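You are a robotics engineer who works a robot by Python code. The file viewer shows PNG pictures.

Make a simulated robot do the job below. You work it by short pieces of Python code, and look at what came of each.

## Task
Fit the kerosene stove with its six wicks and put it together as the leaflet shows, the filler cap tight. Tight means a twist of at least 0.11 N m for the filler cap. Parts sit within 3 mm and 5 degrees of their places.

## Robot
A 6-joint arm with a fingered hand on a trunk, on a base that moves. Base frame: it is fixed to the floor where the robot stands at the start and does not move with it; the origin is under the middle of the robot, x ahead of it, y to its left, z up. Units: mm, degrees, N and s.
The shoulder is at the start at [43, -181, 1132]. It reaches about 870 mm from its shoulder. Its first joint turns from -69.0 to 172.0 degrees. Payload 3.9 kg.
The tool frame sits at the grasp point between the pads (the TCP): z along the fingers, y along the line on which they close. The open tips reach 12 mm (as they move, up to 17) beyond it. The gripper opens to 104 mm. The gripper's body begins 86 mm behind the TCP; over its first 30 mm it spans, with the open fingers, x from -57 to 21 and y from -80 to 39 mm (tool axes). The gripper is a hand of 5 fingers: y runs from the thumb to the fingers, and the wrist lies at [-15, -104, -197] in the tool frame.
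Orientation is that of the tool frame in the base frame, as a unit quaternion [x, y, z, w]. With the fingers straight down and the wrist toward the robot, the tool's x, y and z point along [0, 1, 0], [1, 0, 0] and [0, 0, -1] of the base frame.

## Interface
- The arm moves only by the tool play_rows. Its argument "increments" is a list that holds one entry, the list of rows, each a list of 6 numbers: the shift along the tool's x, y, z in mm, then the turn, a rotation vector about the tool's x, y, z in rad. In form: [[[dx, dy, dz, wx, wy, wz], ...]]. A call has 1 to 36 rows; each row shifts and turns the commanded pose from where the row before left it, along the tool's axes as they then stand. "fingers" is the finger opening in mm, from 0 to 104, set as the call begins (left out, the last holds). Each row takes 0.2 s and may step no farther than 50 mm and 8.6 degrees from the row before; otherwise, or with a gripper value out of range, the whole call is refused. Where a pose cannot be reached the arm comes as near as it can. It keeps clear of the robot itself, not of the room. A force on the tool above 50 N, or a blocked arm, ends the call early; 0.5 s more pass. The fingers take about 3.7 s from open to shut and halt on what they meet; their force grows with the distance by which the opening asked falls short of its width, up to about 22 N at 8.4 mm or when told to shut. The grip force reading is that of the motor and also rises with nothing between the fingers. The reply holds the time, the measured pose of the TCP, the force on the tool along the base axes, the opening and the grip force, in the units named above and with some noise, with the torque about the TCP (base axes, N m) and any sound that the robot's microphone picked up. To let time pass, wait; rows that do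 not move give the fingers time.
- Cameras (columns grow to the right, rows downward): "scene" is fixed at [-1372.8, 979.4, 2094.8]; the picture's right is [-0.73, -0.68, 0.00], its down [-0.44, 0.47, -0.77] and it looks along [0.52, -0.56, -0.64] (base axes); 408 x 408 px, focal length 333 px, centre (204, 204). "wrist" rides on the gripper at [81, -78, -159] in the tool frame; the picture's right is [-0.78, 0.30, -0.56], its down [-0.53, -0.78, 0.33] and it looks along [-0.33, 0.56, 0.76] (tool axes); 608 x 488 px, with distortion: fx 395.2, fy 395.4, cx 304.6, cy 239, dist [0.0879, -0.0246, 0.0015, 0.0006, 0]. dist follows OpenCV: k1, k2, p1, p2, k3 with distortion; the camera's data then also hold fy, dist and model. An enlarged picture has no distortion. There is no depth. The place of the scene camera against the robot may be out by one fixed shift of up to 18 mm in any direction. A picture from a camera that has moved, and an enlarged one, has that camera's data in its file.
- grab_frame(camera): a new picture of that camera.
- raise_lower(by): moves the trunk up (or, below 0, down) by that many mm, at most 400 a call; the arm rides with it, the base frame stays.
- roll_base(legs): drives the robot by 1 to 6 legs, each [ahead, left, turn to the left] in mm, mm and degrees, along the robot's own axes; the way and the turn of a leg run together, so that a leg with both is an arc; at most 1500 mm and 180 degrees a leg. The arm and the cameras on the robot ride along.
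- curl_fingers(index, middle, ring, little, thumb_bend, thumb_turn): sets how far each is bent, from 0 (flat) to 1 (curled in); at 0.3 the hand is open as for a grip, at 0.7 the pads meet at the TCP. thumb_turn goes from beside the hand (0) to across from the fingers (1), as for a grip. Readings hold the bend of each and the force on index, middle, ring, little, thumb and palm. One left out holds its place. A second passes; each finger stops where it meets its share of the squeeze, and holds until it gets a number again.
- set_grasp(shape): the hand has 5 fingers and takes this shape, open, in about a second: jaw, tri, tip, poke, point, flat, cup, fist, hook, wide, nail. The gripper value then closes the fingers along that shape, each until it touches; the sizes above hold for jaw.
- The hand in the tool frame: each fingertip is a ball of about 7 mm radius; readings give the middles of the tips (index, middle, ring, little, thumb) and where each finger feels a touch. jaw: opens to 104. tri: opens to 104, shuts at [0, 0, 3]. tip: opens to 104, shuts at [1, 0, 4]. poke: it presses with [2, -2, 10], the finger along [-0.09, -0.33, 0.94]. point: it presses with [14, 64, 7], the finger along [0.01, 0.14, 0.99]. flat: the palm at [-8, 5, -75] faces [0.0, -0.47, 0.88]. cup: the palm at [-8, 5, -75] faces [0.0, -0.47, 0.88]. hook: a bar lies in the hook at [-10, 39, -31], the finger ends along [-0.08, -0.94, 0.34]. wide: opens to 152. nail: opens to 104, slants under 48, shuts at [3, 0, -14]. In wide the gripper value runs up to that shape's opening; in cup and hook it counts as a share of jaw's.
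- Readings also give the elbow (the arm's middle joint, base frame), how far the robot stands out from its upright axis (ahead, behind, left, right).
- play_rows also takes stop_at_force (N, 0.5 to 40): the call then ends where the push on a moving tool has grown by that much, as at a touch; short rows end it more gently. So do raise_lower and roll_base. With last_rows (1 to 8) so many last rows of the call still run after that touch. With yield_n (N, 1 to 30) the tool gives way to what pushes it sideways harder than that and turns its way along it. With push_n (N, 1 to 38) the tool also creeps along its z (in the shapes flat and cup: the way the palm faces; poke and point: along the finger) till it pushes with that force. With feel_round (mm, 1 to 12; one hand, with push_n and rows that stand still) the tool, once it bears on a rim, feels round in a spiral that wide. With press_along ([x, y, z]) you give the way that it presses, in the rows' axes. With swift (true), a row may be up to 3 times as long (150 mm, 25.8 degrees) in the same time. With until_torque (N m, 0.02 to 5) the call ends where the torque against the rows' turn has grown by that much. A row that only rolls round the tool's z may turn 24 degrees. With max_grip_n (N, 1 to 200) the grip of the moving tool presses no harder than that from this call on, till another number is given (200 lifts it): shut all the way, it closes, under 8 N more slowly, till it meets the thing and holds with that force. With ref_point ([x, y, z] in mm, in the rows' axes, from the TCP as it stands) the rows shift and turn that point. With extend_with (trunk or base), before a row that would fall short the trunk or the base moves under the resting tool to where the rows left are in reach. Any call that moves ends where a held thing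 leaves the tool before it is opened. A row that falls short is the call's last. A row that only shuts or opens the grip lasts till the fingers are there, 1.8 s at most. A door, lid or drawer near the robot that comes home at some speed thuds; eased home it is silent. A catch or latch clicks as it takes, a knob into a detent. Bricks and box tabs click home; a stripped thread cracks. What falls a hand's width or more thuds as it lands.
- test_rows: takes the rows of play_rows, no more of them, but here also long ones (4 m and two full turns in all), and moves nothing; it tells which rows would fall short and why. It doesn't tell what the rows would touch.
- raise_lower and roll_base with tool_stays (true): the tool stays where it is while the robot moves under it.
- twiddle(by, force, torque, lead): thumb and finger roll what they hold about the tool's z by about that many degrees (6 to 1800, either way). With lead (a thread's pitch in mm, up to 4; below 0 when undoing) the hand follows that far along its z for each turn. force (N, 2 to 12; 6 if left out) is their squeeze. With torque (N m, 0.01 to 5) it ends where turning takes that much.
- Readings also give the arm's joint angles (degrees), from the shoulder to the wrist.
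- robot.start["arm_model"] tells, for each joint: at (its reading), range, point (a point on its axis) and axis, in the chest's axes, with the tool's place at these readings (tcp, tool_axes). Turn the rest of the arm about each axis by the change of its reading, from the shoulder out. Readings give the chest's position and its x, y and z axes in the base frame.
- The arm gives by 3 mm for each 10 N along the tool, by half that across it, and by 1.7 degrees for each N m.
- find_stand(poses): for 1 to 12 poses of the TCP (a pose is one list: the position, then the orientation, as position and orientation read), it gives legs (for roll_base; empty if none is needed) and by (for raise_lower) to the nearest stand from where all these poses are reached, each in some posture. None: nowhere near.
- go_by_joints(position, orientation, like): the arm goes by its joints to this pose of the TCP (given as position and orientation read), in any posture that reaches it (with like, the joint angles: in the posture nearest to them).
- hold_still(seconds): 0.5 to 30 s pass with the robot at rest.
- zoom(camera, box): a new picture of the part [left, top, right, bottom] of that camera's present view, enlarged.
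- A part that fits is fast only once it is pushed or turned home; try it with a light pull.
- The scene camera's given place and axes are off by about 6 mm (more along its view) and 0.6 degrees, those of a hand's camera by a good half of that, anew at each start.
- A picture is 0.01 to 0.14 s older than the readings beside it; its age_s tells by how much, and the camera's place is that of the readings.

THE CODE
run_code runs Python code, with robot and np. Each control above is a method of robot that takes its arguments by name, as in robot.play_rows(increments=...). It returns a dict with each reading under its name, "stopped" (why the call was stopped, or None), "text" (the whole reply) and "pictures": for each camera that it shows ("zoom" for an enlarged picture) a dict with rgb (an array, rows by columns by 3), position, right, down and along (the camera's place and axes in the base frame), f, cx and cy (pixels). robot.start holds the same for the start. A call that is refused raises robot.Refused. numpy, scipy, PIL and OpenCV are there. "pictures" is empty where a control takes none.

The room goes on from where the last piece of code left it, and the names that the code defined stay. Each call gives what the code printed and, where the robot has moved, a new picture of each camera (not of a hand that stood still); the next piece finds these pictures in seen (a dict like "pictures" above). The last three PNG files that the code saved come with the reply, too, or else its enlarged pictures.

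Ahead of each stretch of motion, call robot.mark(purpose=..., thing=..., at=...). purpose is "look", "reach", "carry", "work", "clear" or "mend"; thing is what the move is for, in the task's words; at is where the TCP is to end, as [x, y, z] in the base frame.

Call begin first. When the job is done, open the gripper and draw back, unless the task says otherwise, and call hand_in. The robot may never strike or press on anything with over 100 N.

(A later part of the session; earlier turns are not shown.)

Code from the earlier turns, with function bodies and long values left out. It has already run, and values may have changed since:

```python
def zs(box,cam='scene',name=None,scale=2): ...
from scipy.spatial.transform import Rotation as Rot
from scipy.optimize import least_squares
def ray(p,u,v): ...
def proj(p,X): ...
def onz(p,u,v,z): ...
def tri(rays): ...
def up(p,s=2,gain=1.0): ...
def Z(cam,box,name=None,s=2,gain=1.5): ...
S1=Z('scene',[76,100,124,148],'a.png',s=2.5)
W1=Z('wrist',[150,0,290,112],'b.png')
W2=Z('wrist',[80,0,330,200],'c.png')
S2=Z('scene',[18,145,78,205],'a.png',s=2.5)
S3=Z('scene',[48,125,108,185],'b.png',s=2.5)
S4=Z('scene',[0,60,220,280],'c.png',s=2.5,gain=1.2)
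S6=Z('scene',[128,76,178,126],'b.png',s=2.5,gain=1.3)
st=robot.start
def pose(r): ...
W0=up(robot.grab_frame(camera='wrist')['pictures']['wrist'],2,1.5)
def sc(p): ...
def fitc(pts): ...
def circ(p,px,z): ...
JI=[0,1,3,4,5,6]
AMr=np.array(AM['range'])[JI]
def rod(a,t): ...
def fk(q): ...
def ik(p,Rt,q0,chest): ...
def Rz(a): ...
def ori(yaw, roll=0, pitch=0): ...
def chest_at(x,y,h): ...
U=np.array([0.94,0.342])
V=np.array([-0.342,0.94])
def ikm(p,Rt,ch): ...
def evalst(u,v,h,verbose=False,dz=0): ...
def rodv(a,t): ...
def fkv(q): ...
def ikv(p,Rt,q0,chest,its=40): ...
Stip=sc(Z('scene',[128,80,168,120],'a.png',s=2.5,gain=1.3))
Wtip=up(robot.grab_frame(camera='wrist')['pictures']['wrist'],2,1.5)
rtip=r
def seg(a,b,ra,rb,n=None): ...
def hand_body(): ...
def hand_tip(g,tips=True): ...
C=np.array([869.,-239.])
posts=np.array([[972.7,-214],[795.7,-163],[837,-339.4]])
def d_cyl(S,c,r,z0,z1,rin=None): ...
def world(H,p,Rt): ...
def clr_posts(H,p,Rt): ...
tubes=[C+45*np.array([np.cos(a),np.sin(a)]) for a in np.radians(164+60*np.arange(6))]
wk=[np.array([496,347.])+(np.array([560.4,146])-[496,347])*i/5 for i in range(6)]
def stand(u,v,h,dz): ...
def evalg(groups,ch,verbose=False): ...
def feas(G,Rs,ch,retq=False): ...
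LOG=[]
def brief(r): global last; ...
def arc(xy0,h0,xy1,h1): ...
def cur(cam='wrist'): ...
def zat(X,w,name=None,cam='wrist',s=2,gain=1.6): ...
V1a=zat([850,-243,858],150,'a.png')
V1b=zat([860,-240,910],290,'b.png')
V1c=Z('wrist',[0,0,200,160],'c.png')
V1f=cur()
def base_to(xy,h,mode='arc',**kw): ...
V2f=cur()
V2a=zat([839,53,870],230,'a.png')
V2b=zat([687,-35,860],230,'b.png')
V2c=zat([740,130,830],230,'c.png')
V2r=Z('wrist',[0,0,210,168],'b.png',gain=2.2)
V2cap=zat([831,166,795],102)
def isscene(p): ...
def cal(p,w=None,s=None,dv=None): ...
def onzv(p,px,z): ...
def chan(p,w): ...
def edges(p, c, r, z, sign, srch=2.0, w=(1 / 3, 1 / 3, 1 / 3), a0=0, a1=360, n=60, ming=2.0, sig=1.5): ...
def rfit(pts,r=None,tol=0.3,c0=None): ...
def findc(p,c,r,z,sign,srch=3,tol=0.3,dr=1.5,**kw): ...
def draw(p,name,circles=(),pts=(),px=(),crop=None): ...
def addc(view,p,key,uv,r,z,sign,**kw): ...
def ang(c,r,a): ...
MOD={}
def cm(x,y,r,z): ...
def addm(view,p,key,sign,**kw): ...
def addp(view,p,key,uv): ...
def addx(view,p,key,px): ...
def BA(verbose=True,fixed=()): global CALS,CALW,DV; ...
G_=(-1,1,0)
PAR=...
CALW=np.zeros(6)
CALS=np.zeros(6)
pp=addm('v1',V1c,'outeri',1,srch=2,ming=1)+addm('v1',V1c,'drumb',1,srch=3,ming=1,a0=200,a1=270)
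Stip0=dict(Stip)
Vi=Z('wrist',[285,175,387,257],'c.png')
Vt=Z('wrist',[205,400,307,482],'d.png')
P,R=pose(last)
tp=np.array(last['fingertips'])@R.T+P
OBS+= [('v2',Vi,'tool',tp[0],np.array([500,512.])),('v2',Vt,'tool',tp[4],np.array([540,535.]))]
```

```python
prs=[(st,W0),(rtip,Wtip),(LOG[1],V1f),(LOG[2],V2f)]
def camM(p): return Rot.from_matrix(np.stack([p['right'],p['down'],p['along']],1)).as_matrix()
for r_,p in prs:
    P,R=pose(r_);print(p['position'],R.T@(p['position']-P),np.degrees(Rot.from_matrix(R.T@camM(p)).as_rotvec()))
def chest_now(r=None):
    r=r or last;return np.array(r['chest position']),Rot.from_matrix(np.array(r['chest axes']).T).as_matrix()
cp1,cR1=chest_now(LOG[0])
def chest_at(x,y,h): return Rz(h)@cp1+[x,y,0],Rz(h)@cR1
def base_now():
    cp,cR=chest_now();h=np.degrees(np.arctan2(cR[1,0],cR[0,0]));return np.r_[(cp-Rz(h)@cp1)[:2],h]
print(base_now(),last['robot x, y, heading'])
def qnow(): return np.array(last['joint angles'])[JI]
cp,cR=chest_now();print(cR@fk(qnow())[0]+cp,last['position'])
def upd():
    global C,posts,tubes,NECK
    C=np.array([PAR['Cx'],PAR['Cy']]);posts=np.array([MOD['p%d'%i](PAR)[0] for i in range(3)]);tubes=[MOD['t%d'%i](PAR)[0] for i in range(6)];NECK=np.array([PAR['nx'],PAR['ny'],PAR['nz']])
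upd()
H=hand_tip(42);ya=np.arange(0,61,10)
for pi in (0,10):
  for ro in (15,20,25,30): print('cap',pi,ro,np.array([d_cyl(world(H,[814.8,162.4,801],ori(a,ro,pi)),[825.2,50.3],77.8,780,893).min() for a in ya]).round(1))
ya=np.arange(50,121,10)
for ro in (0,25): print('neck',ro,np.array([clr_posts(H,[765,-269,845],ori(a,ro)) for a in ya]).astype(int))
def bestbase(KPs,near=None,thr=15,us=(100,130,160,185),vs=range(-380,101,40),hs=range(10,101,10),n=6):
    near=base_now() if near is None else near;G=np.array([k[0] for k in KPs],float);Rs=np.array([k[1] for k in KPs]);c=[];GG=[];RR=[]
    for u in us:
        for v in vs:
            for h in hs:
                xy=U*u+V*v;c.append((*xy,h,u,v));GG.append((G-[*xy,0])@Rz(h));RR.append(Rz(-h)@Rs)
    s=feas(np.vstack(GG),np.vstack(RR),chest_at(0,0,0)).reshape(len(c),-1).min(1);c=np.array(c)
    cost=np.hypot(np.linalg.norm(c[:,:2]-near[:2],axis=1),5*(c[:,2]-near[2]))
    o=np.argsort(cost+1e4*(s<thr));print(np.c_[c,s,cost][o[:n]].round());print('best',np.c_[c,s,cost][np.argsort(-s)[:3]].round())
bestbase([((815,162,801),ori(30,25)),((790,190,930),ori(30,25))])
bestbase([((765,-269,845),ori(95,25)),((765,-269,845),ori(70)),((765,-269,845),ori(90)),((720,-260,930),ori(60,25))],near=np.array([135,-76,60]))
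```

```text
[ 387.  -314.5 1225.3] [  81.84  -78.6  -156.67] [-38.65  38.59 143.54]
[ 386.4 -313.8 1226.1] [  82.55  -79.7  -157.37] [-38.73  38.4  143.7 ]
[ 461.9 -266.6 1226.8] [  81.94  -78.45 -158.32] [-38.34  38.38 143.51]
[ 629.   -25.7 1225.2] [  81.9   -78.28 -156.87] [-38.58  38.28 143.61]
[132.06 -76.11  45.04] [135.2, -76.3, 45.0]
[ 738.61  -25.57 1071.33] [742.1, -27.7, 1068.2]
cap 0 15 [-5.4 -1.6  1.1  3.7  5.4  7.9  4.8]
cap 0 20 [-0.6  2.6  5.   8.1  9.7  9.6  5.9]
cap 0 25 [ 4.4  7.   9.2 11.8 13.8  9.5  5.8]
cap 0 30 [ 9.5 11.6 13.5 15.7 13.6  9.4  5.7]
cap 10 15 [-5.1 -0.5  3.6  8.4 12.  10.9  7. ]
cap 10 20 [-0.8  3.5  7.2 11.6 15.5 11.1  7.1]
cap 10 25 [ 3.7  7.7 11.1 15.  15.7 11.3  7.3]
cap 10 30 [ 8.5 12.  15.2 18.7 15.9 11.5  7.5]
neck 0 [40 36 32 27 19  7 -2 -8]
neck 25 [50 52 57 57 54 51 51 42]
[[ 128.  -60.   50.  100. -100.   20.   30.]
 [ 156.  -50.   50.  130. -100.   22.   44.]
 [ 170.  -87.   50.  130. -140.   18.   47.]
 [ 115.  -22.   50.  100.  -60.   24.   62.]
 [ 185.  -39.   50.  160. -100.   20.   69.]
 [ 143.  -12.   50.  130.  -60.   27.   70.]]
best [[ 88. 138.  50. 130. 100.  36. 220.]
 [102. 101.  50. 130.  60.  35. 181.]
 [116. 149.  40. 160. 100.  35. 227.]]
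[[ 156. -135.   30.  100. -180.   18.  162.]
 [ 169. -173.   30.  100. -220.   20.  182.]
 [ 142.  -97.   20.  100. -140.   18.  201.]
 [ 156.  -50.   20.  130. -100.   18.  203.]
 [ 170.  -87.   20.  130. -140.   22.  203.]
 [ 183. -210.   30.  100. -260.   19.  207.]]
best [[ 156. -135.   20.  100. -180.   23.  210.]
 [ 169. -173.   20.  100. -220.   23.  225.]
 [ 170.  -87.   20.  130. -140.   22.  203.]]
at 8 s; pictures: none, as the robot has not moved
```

```python
Rcap=ori(35,25);Pcap=np.array([814.8,162.4,801]);Ppre=Pcap-Rcap[:,2]*135
s,Q,SS=feas(np.array([Pcap,Ppre]),np.array([Rcap,Rcap]),chest_now(),True);print(Ppre,s,Q,SS)
cp,cR=chest_now()
for t in np.linspace(0,1,9):
    P_,R_,pts,_=fk(qnow()*(1-t)+Q[1]*t);print(cR@P_+cp,(cR@R_)[:,2],cR@pts[2]+cp,cR@pts[4]+cp)
s4c=cal(S4);A_=onz(s4c,180,452,785);B_=onz(s4c,357,333,785);print(A_,B_,onz(s4c,90,427,785))
dv=(B_-A_)/np.linalg.norm(B_-A_);o,d=ray(s4c,48,275);print('leaflet top',o+d*((A_-o)@dv)/(d@dv))
```

```text
[782.08 209.14 923.35] [12.89 16.24] [[ 46.27  -0.18  25.31 -40.94 -42.2   25.61]
 [ 45.55  -6.76  51.03 -36.48 -65.06  11.34]] [38.68 87.05]
[ 738.61  -25.57 1071.33] [ 0. -0. -1.] [ 537.84 -377.11 1365.83] [ 675.01 -109.83 1268.48]
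[ 824.94  -60.24 1100.72] [ 0.21  0.08 -0.97] [ 527.72 -406.5  1294.54] [ 713.02 -152.78 1270.79]
[ 888.08 -106.15 1101.09] [ 0.36  0.08 -0.93] [ 518.48 -406.49 1217.68] [ 741.   -186.93 1248.93]
[ 926.06 -140.11 1069.01] [ 0.42  0.03 -0.91] [ 510.8  -376.98 1144.82] [ 760.15 -198.24 1207.25]
[ 939.72 -141.92 1013.84] [ 0.41 -0.05 -0.91] [ 503.63 -321.27 1085.06] [ 770.71 -176.69 1156.11]
[ 930.87 -101.12  953.93] [ 0.34 -0.12 -0.93] [ 494.52 -245.67 1045.59] [ 770.81 -118.62 1109.13]
[901.09 -19.79 909.76] [ 0.26 -0.19 -0.95] [ 480.13 -158.67 1030.73] [ 756.07  -27.57 1079.82]
[851.34  89.56 897.15] [ 0.21 -0.27 -0.94] [ 456.95  -69.97 1041.22] [ 720.21   86.01 1078.28]
[782.08 209.14 923.35] [ 0.24 -0.35 -0.91] [ 422.17   10.78 1074.19] [ 656.52  206.34 1108.4 ]
[897.87 265.6  785.  ] [1042.66 -128.28  785.  ] [1070.48  327.9   785.  ]
leaflet top [1029.9   314.13 1052.99]
at 8 s; pictures: none, as the robot has not moved
```

```python
bs=(185,-55,52);ch=chest_at(*bs);cp,cR=ch
s,Q,SS=feas(np.array([Pcap,Ppre]),np.array([Rcap,Rcap]),ch,True);print(Ppre,s,Q,SS)
Pn=cR@fk(qnow())[0]+cp;print(Pn)
for Pm,Rm in [(Pn+[0,40,-30],ori(48,5)),(Pn+[0,70,-50],ori(45,10)),(Pn+[-10,70,-50],ori(52,0))]:
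    q,e,s_,_=ik(Pm,Rm,[30,40,110,40,-80,20],ch);print(Pm,q,e,s_)
    for t in np.linspace(0,1,6):
        P_,R_,pts,_=fk(qnow()*(1-t)+q*t);print('  ',cR@P_+cp,(cR@R_)[:,2],cR@pts[2]+cp)
```

```text
[782.08 209.14 923.35] [26.62 19.63] [[ 25.34   3.62  61.79 -31.68 -57.63  18.23]
 [ 31.1   -3.37  76.7  -34.37 -76.34   8.3 ]] [ 99.72 126.02]
[ 781.12   68.74 1072.34]
[ 781.12  108.74 1042.34] [ 24.19  29.8  114.22  22.88 -99.07  11.12] 0.03656862208701249 78.68825967321196
   [ 781.12   68.74 1072.34] [ 0. -0. -1.] [ 624.21 -304.63 1366.59]
   [ 816.32   45.22 1077.43] [ 0.11  0.01 -0.99] [ 617.09 -336.26 1288.82]
   [ 834.92   33.15 1070.68] [ 0.17  0.   -0.99] [ 606.72 -333.58 1205.47]
   [ 835.76   38.79 1057.02] [ 0.18 -0.02 -0.98] [ 593.71 -296.94 1128.57]
   [ 818.01   64.85 1044.49] [ 0.14 -0.04 -0.99] [ 577.04 -231.48 1069.19]
   [ 781.11  108.72 1042.34] [ 0.06 -0.06 -1.  ] [ 554.39 -146.36 1035.48]
[ 781.12  138.74 1022.34] [ 27.84  16.23 107.37   3.89 -98.24   2.76] 0.005113359919483583 104.5259680347673
   [ 781.12   68.74 1072.34] [ 0. -0. -1.] [ 624.21 -304.63 1366.59]
   [ 831.04   43.29 1078.78] [ 0.16  0.03 -0.99] [ 615.35 -338.48 1273.79]
   [ 859.07   29.41 1067.34] [ 0.26  0.01 -0.97] [ 600.57 -326.76 1176.16]
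   [ 861.42   38.77 1044.65] [ 0.27 -0.04 -0.96] [ 580.52 -271.7  1091.74]
   [ 835.71   76.93 1024.3 ] [ 0.22 -0.08 -0.97] [ 553.42 -183.54 1035.87]
   [ 781.11  138.74 1022.34] [ 0.12 -0.12 -0.98] [ 515.98  -78.65 1017.81]
[ 771.12  138.74 1022.34] [ 24.77  26.81 110.65  26.22 -95.57   9.18] 0.011451267434902856 90.31606385760321
   [ 781.12   68.74 1072.34] [ 0. -0. -1.] [ 624.21 -304.63 1366.59]
   [ 818.38   45.44 1075.27] [ 0.1   0.03 -0.99] [ 616.74 -336.81 1285.5 ]
   [ 836.89   35.39 1063.31] [ 0.14  0.03 -0.99] [ 605.39 -332.44 1198.9 ]
   [ 835.6    46.8  1043.23] [ 0.13  0.02 -0.99] [ 590.81 -292.16 1119.99]
   [ 813.8    82.65 1025.72] [ 0.08  0.01 -1.  ] [ 571.86 -221.99 1060.67]
   [ 771.11  138.74 1022.35] [ 0. -0. -1.] [ 546.05 -132.38 1029.46]
at 8 s; pictures: none, as the robot has not moved
```

```python
from scipy.spatial.transform import Slerp
def here(): return pose(last)
def mkpath(wps,step=35,wstep=7.0,blend=40,ease=True,start=None):
    W=[start or here()]+[(np.array(p,float),np.array(R_)) for p,R_ in wps]
    def mix(a,b,t): return a[0]+(b[0]-a[0])*t, a[1]@Rot.from_rotvec(Rot.from_matrix(a[1].T@b[1]).as_rotvec()*t).as_matrix()
    D=[];prev=W[0];bl=np.broadcast_to(blend,len(W))
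    for i in range(1,len(W)):
        if i<len(W)-1:
            l0=np.linalg.norm(W[i][0]-W[i-1][0])+1e-6;l1=np.linalg.norm(W[i+1][0]-W[i][0])+1e-6
            a=mix(W[i],W[i-1],min(.5,bl[i-1]/l0));b=mix(W[i],W[i+1],min(.5,bl[i-1]/l1))
            D+=[mix(prev,a,t) for t in np.linspace(0,1,40,endpoint=False)]
            D+=[mix(mix(a,W[i],t),mix(W[i],b,t),t) for t in np.linspace(0,1,20,endpoint=False)];prev=b
        else: D+=[mix(prev,W[i],t) for t in np.linspace(0,1,41)]
    ds=[max(np.linalg.norm(b[0]-a[0])/step,np.degrees(Rot.from_matrix(a[1].T@b[1]).magnitude())/wstep,1e-9) for a,b in zip(D,D[1:])]
    s=np.r_[0,np.cumsum(ds)];n=1
    while True:
        w=np.minimum(1,(np.minimum(np.arange(n),np.arange(n)[::-1])+1)/3) if ease else np.ones(n)
        if w.sum()>=s[-1]-1e-6:break
        n+=1
    out=[W[0]]
    for x in np.cumsum(w)/w.sum()*s[-1]:
        k=min(np.searchsorted(s,x,side='right')-1,len(D)-2);out.append(mix(D[k],D[k+1],np.clip((x-s[k])/ds[k],0,1)))
    return out
def torows(path): return [[float(x) for x in np.r_[a[1].T@(b[0]-a[0]),Rot.from_matrix(a[1].T@b[1]).as_rotvec()]] for a,b in zip(path,path[1:])]
OBST={'drum':([825.2,50.3],78,780,893),'outer':([673.7,-35.5],60,780,884),'inner':([664.3,108.2],34,780,874)}
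def armclr(pts):
    S=np.vstack([seg(pts[1],pts[2],55,55),seg(pts[2],pts[3],55,50),seg(pts[3],pts[4],50,60)])
    o=dict(OBST);o.update({'p%d'%i:(c,7,780,985) for i,c in enumerate(posts)});o.update({'w%d'%i:(c,5,780,880) for i,c in enumerate(wk)})
    return min((round(float(d_cyl(S,*v).min())),k) for k,v in o.items())
def check(path,H=None,ch=None,q=None):
    q=qnow() if q is None else q;ch=ch or chest_now();wm=1e9;ws=1e9;we=0;ac=(1e9,'');hc=(1e9,'')
    for p,R_ in path[1:]:
        q,e,s,pts=ik(p,R_,q,ch);wm=min(wm,np.minimum(q-AMr[:,0],AMr[:,1]-q).min());ws=min(ws,s);we=max(we,e);ac=min(ac,armclr(pts))
        if H is not None:
            S=world(H,p,R_);hc=min([hc,(round(float(clr_posts(H,p,R_)),1),'posts')]+[(round(float(d_cyl(S,*v).min()),1),k) for k,v in OBST.items()])
    print('rows',len(path)-1,'margin %.0f sing %.0f err %.1f'%(wm,ws,we),'arm',ac,'hand',hc,'q',q.round());return we<1.5 and ac[0]>10 and hc[0]>3
def go(wps,H=None,dry=False,tail=0,force=False,step=35,wstep=7.0,blend=40,ease=True,**kw):
    path=mkpath(wps,step,wstep,blend,ease);ok=check(path,H)
    if dry:return path
    if not ok and not force: raise RuntimeError('path check failed')
    return brief(robot.play_rows(increments=[torows(path)+[[0.]*6]*tail],**kw))
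r=base_to([185,-55],52)
Pm=np.array([771,139,1022.]);Rm=ori(52,0);q,e,s_,_=ik(Pm,Rm,[30,40,110,40,-80,20],chest_now());print(q,e)
r=brief(robot.go_by_joints(position=Pm.tolist(),orientation=Rot.from_matrix(Rm).as_quat().tolist(),like=[float(x) for x in np.insert(q,2,0)]));print(r['joint angles'],r['chest position'])
r=go([(Ppre+[0,0,35],ori(38,20)),(Ppre,Rcap)],H=hand_tip(104),fingers=44,step=25,wstep=4)
V3=zat([815,162,800],110,'a.png');V3f=cur()
```

```text
t 9.4 P [ 781.5   68.1 1065.9] yaw 52.2 z [-0.  0. -1.] F [-0.8, -0.2, -0.1] T [0.0, 0.04, 0.03] gap 104.1 gf 0.0 ff [0.0, 0.1, 0.0, 0.0, 0.0, 0.0] stop None
leg [ 48.98 -23.2    7.  ] base [184.4, -59.3, 51.9]
[ 24.94  26.82 110.49  26.14 -95.49   9.15] 0.010794829932896127
t 13.8 P [ 770.7  139.  1023. ] yaw 51.9 z [-0.  0. -1.] F [0.9, -0.2, -0.1] T [0.03, 0.0, -0.04] gap 104.1 gf 0.0 ff [0.0, 0.0, 0.0, 0.0, 0.0, 0.0] stop None
[25.5, 26.6, 0.0, 110.4, 26.0, -96.0, 9.1] [170.4, -78.5, 1285.5]
rows 10 margin 19 sing 94 err 0.0 arm (107, 'w5') hand (71.5, 'inner') q [ 32.  -3.  76. -34. -76.   8.]
t 16.1 P [782.2 209.5 921.8] yaw 35.1 z [ 0.24 -0.34 -0.91] F [-0.5, 0.6, 0.3] T [0.03, -0.04, 0.04] gap 44.3 gf 0.1 ff [0.1, 0.0, 0.0, 0.0, 0.1, 0.1] stop None
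    joints allow a turn about the tool's z of: [80.0, -100.0]
at 16 s; pictures: scene, wrist, a.png
```

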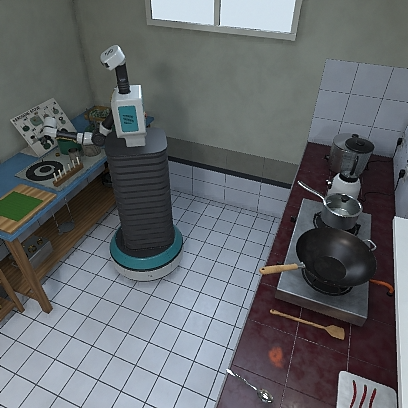

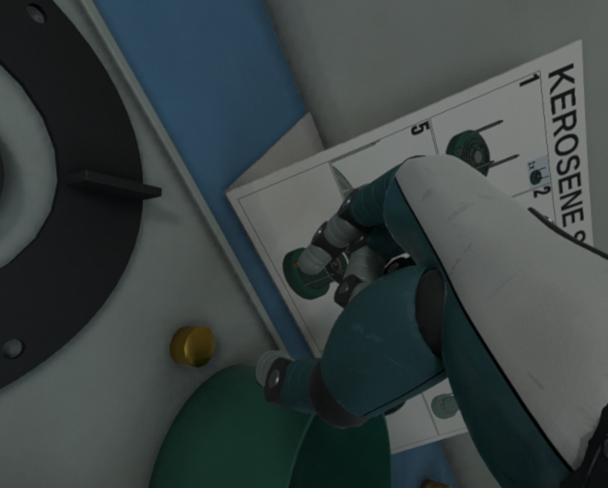

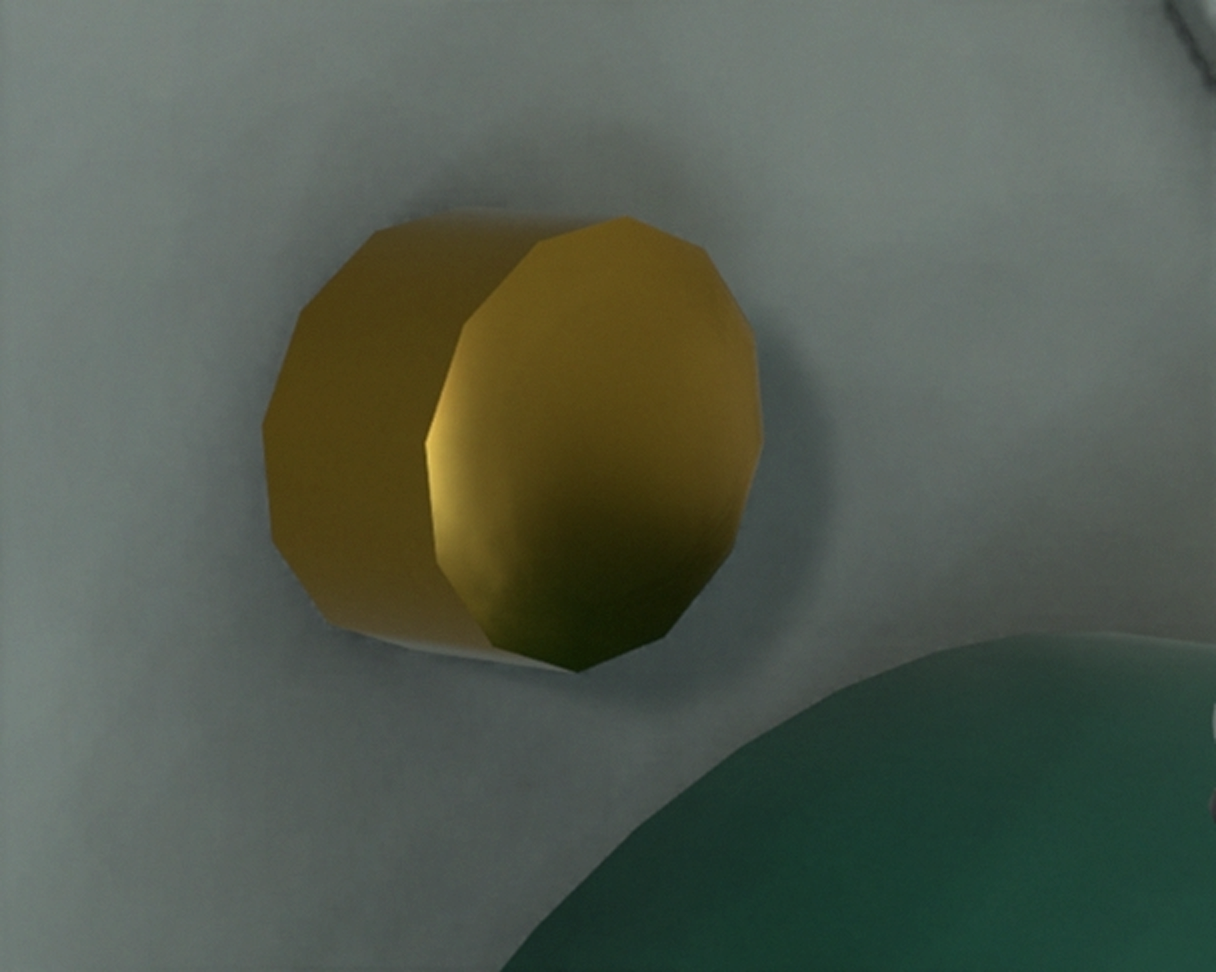

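```python
import inspect
V3h0=zat([*MOD['h0'](PAR)[0],792],102,gain=2.5);V3h2=zat([*MOD['h2'](PAR)[0],792],102,'a.png',gain=2.5)
V3fin=Z('wrist',[50,135,180,239],'b.png',gain=2.8)
P,R=here();tp3=np.array(last['fingertips'])@R.T+P;print(last['fingertips'])
V3tip=zat((tp3[0]+tp3[4])/2,200,'c.png')
capv=[(627,216),(705,247),(755,335),(763,443),(732,551),(665,637),(578,673),(493,647),(437,560),(426,443),(464,325),(540,241)]
addx('v3',V3,'cap',capv);addx('v3',V3,'capb',[(377,232),(301,312),(262,428),(272,541),(330,626)])
def BA(verbose=True,fixed=()):
    global CALW,CALS,DV
    keys=[k for k in PAR if k not in fixed];views=sorted({o[0] for o in OBS if o[0] not in('s','hand')})
    x0=np.r_[[PAR[k] for k in keys],CALW,CALS,np.zeros(6*len(views))];n=len(keys)
    def f(x,det=False):
        P=dict(PAR);P.update(zip(keys,x[:n]));w=x[n:n+6];s=x[n+6:n+12];dv=x[n+12:].reshape(-1,6)
        out=[(x[:n]-x0[:n])/50,w/[3,3,3,.3,.3,.3],s/[12,12,12,.5,.5,.5],(dv/[.5,.5,.5,.09,.09,.09]).ravel()];D=[]
        for v,p,kind,key,px in OBS:
            q=cal(p,w,s,None if v in('s','hand') else dv[views.index(v)])
            if kind=='tool':
                X=key;e=(proj(q,X)[0]-px)*np.linalg.norm(X-q['position'])/q['f'];out.append(e/(0.9 if v=='s' else 0.6));D.append((v,'tool',e));continue
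            c,r,z=MOD[key](P);sg=0.6 if v=='s' else 0.12
            if kind=='p':
                X=np.array([*c,z]);e=(proj(q,X)[0]-px)*np.linalg.norm(X-q['position'])/q['f'];out.append(e/(0.6 if v=='s' else 0.4))
            else:
                e=np.linalg.norm(onzv(q,px,z)[:,:2]-c,axis=1)-r;out.append(e/sg*min(1,np.sqrt(6/len(e)))*(0.6 if v=='s' else 1))
            D.append((v,key,e))
        return D if det else np.concatenate(out)
    sol=least_squares(f,x0,loss='soft_l1',f_scale=2);x=sol.x
    sd=np.sqrt(np.diag(np.linalg.inv(sol.jac.T@sol.jac)))
    PAR.update(zip(keys,x[:n]));CALW=x[n:n+6];CALS=x[n+6:n+12];DV=dict(zip(views,x[n+12:].reshape(-1,6)));upd()
    if verbose:
        print(' '.join('%s=%.2f(%.1f)'%(k,a,b) for k,a,b in zip(keys,x,sd) if b<40))
        print('W',CALW,sd[n:n+6],'S',CALS);print('dv rms',np.sqrt((x[n+12:].reshape(-1,6)**2).mean(0)))
        print('big',[(v,k,round(float(np.sqrt((e**2).mean())),2)) for v,k,e in f(x,True) if np.sqrt((e**2).mean())>(0.9 if v=='s' else 0.3)])
BA()
X=onzv(cal(V3),np.array(capv,float),PAR['kz']);c,r_,_=fitc(X);print(c,r_,np.degrees(np.arctan2(X[:,1]-c[1],X[:,0]-c[0]))%30)
print(proj(cal(V3tip),tp3[[0,4]]))
```

```text
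[[-0.5, 28.5, 3.5], [-8.8, -4.2, -47.1], [-24.8, -8.5, -55.1], [-35.8, -8.1, -61.7], [0.8, -29.7, 2.8]]
Cx=868.72(0.8) Cy=-243.23(0.5) phi=164.04(0.1) Rt=46.02(0.1) zt=859.38(0.9) rt=7.83(0.0) nx=765.27(1.0) ny=-268.99(0.6) nz=842.61(1.1) Rp=105.18(0.2) pphi=134.03(0.2) zp=981.55(0.8) dx=825.39(0.7) dy=50.80(0.5) dr=77.95(0.1) dz=892.26(0.9) dri=74.91(0.1) ox=673.66(0.6) oy=-35.41(0.4) orr=59.47(0.1) oz=882.60(0.9) ori=56.37(0.1) ix=664.09(0.6) iy=108.64(0.5) ir=34.01(0.1) iri=31.19(0.1) iz=872.47(0.9) ztray=787.58(0.9) gx=702.79(0.9) gy=319.99(0.7) gphi=38.07(0.1) gR=105.04(0.3) gz=791.54(1.0) kx=814.87(0.8) ky=163.05(0.5) kr=14.53(0.0) kz=803.54(0.9)
W [ 2.56  2.35  1.12 -0.11 -0.04  0.23] [0.56 0.48 0.91 0.07 0.06 0.07] S [-8.1  -2.42 20.81 -0.3   0.37 -0.38]
dv rms [0.21 0.19 0.43 0.01 0.03 0.03]
big [('v1', 'p0', 0.52), ('v1', 'p2', 0.68), ('v0', 'p1', 0.4)]
[814.91 163.24] 14.562294327923796 [0.95 1.4  0.15 0.72 1.51 1.49 1.58 1.39 0.97 1.43 1.39 0.65]
[[686.63 167.94]
 [450.02 807.55]]
at 16 s; pictures: a.png, b.png, c.png
```

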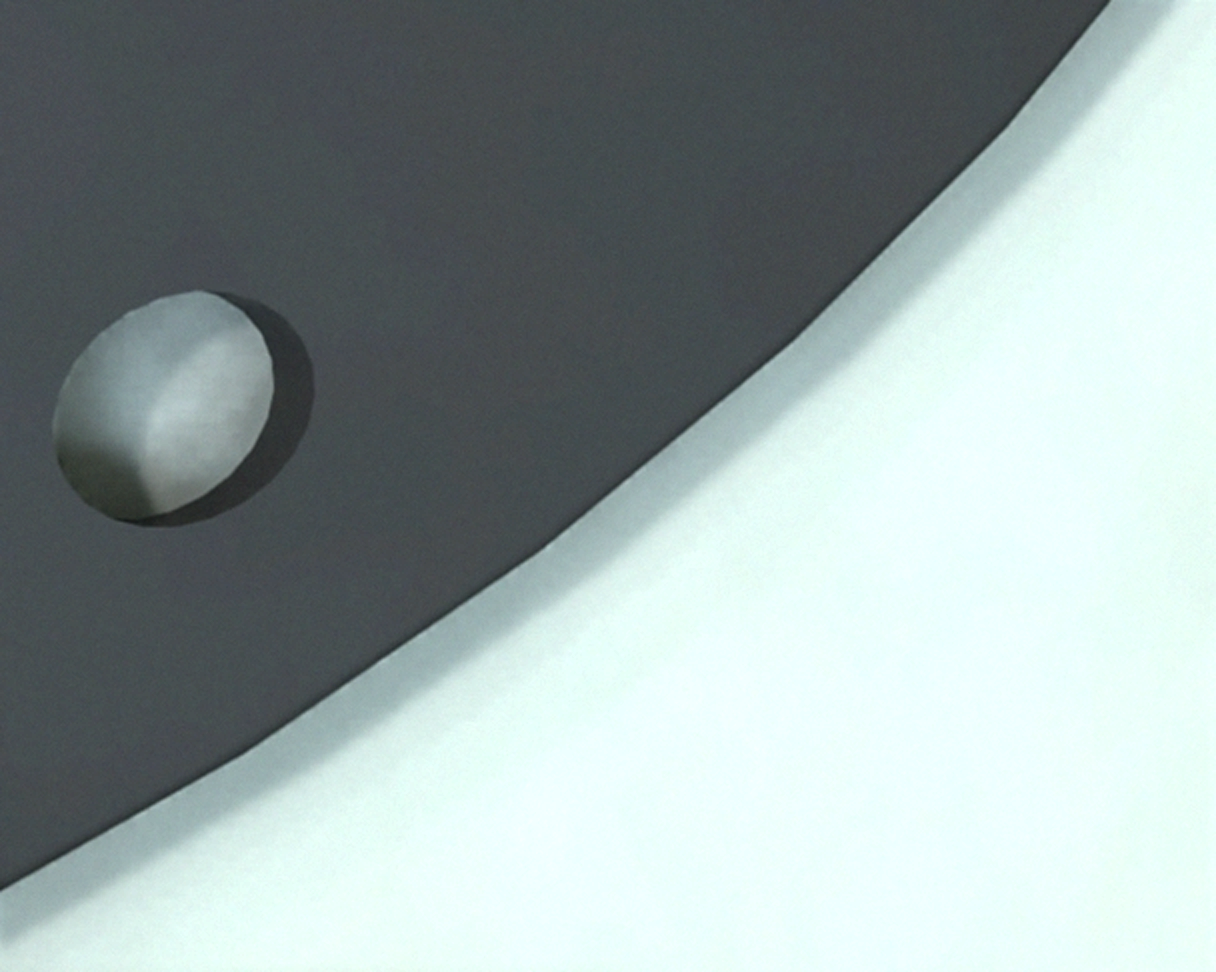

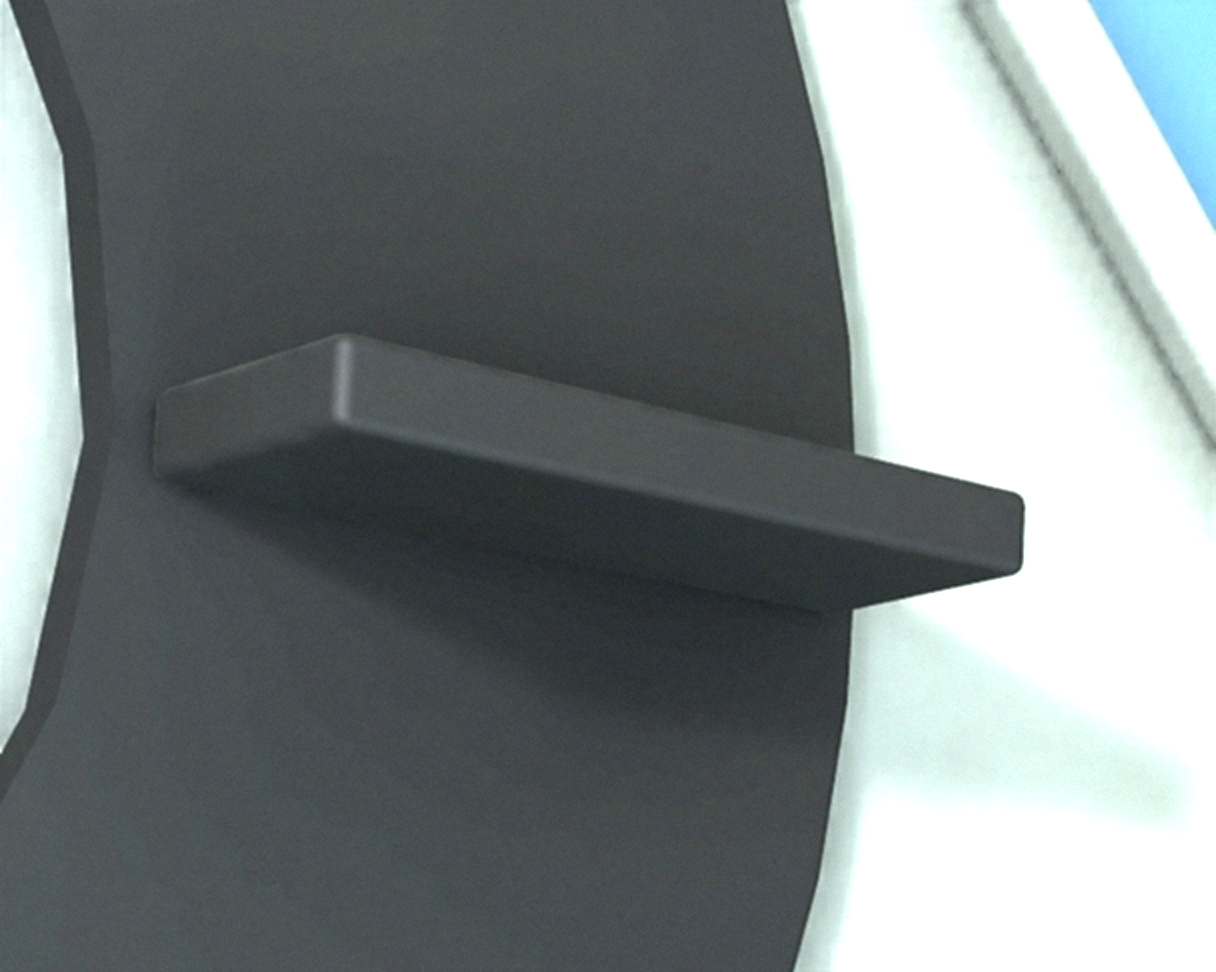

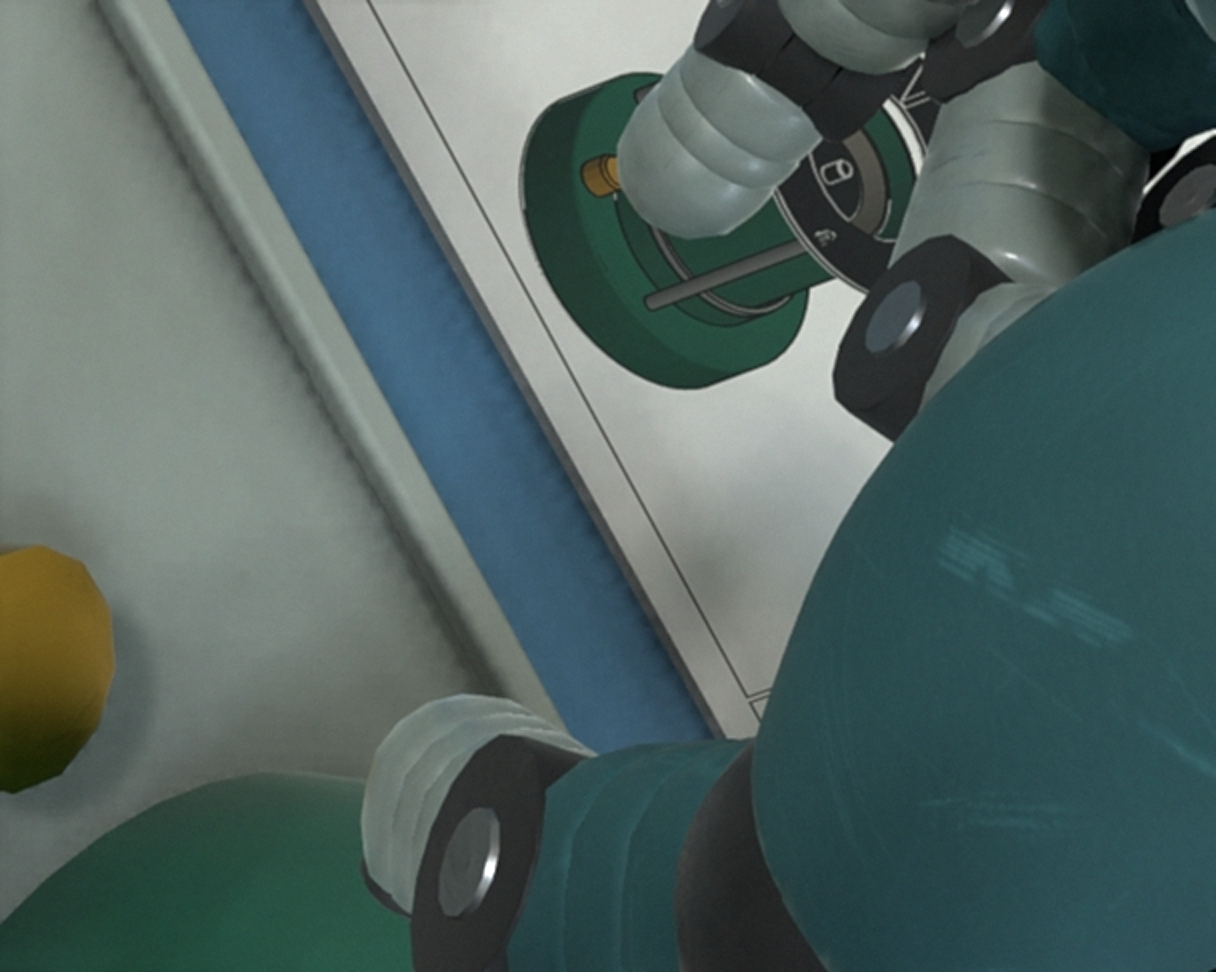

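```python
addx('v3',V3h2,'h2',[(52,430),(65,380),(110,320),(195,290),(265,305),(305,345),(314,395),(295,455),(240,505),(165,527),(110,517),(68,482)])
OBS+= [('v3',V3tip,'tool',tp3[0],np.array([693,163.])),('v3',V3tip,'tool',tp3[4],np.array([462,797.]))]
BA()
Rcap=ori(45,25);Pcap=np.array([PAR['kx'],PAR['ky'],PAR['ztray']+10.7])-3.2*Rcap[:,2]
robot.mark(purpose='reach',thing='filler cap',at=Pcap.tolist())
r=go([(Pcap-45*Rcap[:,2],Rcap),(Pcap,Rcap)],H=hand_tip(44),step=20,wstep=3)
V4=zat(Pcap,200,'a.png');draw(cal(V4),'a.png',circles=[MOD['cap'](PAR)]);print(Pcap)
```

```text
Cx=868.52(0.8) Cy=-243.25(0.5) phi=164.04(0.1) Rt=46.01(0.1) zt=859.14(0.8) rt=7.83(0.0) nx=765.03(1.0) ny=-269.02(0.6) nz=842.42(1.1) Rp=105.16(0.2) pphi=134.02(0.1) zp=981.30(0.7) dx=825.17(0.6) dy=50.72(0.4) dr=77.94(0.1) dz=892.00(0.7) dri=74.89(0.1) ox=673.47(0.6) oy=-35.49(0.3) orr=59.47(0.1) oz=882.36(0.7) ori=56.36(0.1) ix=663.90(0.6) iy=108.55(0.4) ir=34.00(0.1) iri=31.18(0.1) iz=872.22(0.7) ztray=787.32(0.7) gx=702.75(0.7) gy=320.05(0.5) gphi=38.10(0.1) gR=104.93(0.3) gz=791.06(0.8) ghr=4.99(0.1) kx=814.63(0.7) ky=162.95(0.4) kr=14.52(0.0) kz=803.27(0.7)
W [ 2.27  2.6   1.25 -0.1  -0.04  0.22] [0.49 0.44 0.8  0.06 0.06 0.07] S [-8.79 -2.55 20.24 -0.3   0.39 -0.4 ]
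dv rms [0.2  0.24 0.47 0.01 0.02 0.03]
big [('v1', 'p0', 0.52), ('v1', 'p2', 0.69), ('v0', 'p1', 0.41), ('v2', 'tool', 0.45), ('v3', 'tool', 0.47)]
rows 9 margin 21 sing 104 err 0.2 arm (47, 'inner') hand (12.7, 'drum') q [ 23.   6.  67. -23. -54.   6.]
t 18.4 P [814.4 164.2 801.2] yaw 45.0 z [ 0.3  -0.3  -0.91] F [-0.7, -0.6, -0.3] T [-0.01, 0.03, -0.02] gap 44.3 gf 0.0 ff [0.0, 0.0, 0.0, 0.0, 0.0, 0.0] stop None
    joints allow a turn about the tool's z of: [70.0, -80.0]
[813.67 163.9  800.92]
at 18 s; pictures: scene, wrist, a.png
```

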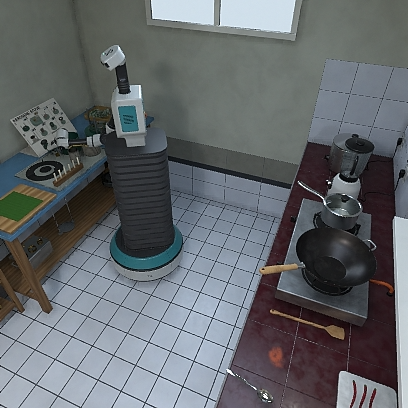

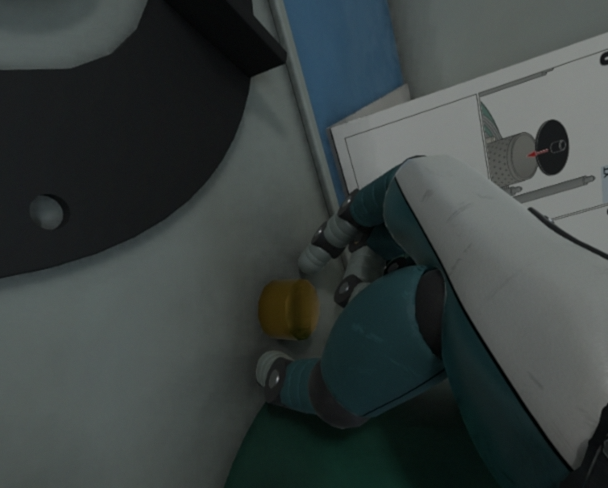

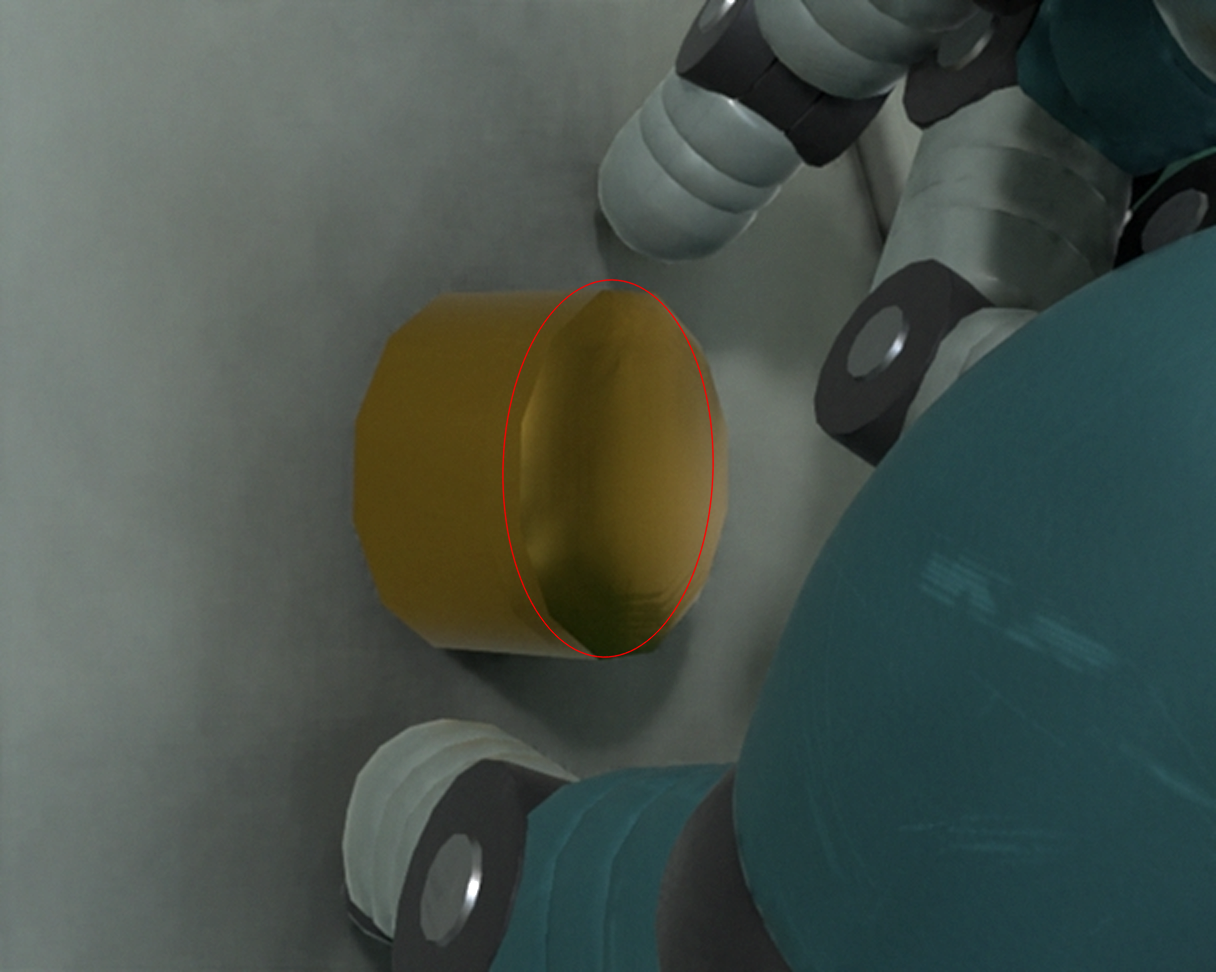

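```python
PAIRS=[(a,{k:v for k,v in b.items() if k!='rgb'}) for a,b in prs+[(LOG[-2],V3),(LOG[-1],V4)]]
def meancam():
    T=np.array([pose(a)[1].T@(b['position']-pose(a)[0]) for a,b in PAIRS]);M=Rot.from_matrix(np.array([pose(a)[1].T@camM(b) for a,b in PAIRS]))
    return T.mean(0),M.mean().as_matrix(),T.std(0),np.degrees((M*M.mean().inv()).as_rotvec()).std(0)
_brief=brief
def brief(r):
    _brief(r);p=r['pictures'].get('wrist') or cur();PAIRS.append((LOG[-1],{k:v for k,v in p.items() if k!='rgb'}));return r
def intool(p):
    T,M,_,_=meancam();q=dict(p);q['position']=T;q['right'],q['down'],q['along']=M.T;return cal(q)
V4c=zat([PAR['kx'],PAR['ky'],797],110,'b.png');V4h=zat([*MOD['h2'](PAR)[0],791],102,gain=2.5)
addm('v4',V4c,'cap',-1,w=(1,0,-1),srch=2,a0=-50,a1=40);OBS.pop()
addx('v4',V4,'capb',[(441,293),(389,339),(356,427),(354,527),(381,604),(434,647)])
pp=addm('v4',V4h,'h2',0,srch=1.5,ming=0.6,tol=0.15,dr=0.3);draw(V4h,'c.png',px=pp)
r=brief(robot.play_rows(increments=[[[0.]*6]],fingers=0,max_grip_n=12));print(r['fingertips'])
V5=zat([PAR['kx'],PAR['ky'],797],140,'a.png')
print(meancam()[0],meancam()[2:])
```

```text
v4 cap [818.58 161.56] 12.76 57
v4 h2 [716.26 215.16] 5.05 33
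t 20.4 P [814.2 164.6 801.4] yaw 45.0 z [ 0.3  -0.3  -0.91] F [-0.7, -0.2, -0.1] T [-0.02, -0.02, 0.0] gap 26.5 gf 12.3 ff [10.9, 0.0, 0.1, 0.1, 10.9, 0.0] stop None
    mean force: [-0.03, 0.14, -0.04]
    touch: [[1.0, 13.9, 3.9], -, -, -, [-0.1, -14.4, 1.5]]
    joints allow a turn about the tool's z of: [70.0, -80.0]
[[1.2, 18.0, 4.4], [-8.7, -3.9, -53.6], [-23.7, -7.1, -61.8], [-36.7, -6.5, -66.6], [0.8, -19.3, 1.9]]
[  81.77  -78.64 -157.72] (array([0.5 , 0.68, 0.7 ]), array([0.1 , 0.05, 0.1 ]))
at 20 s; pictures: scene, wrist, b.png, c.png, a.png
```

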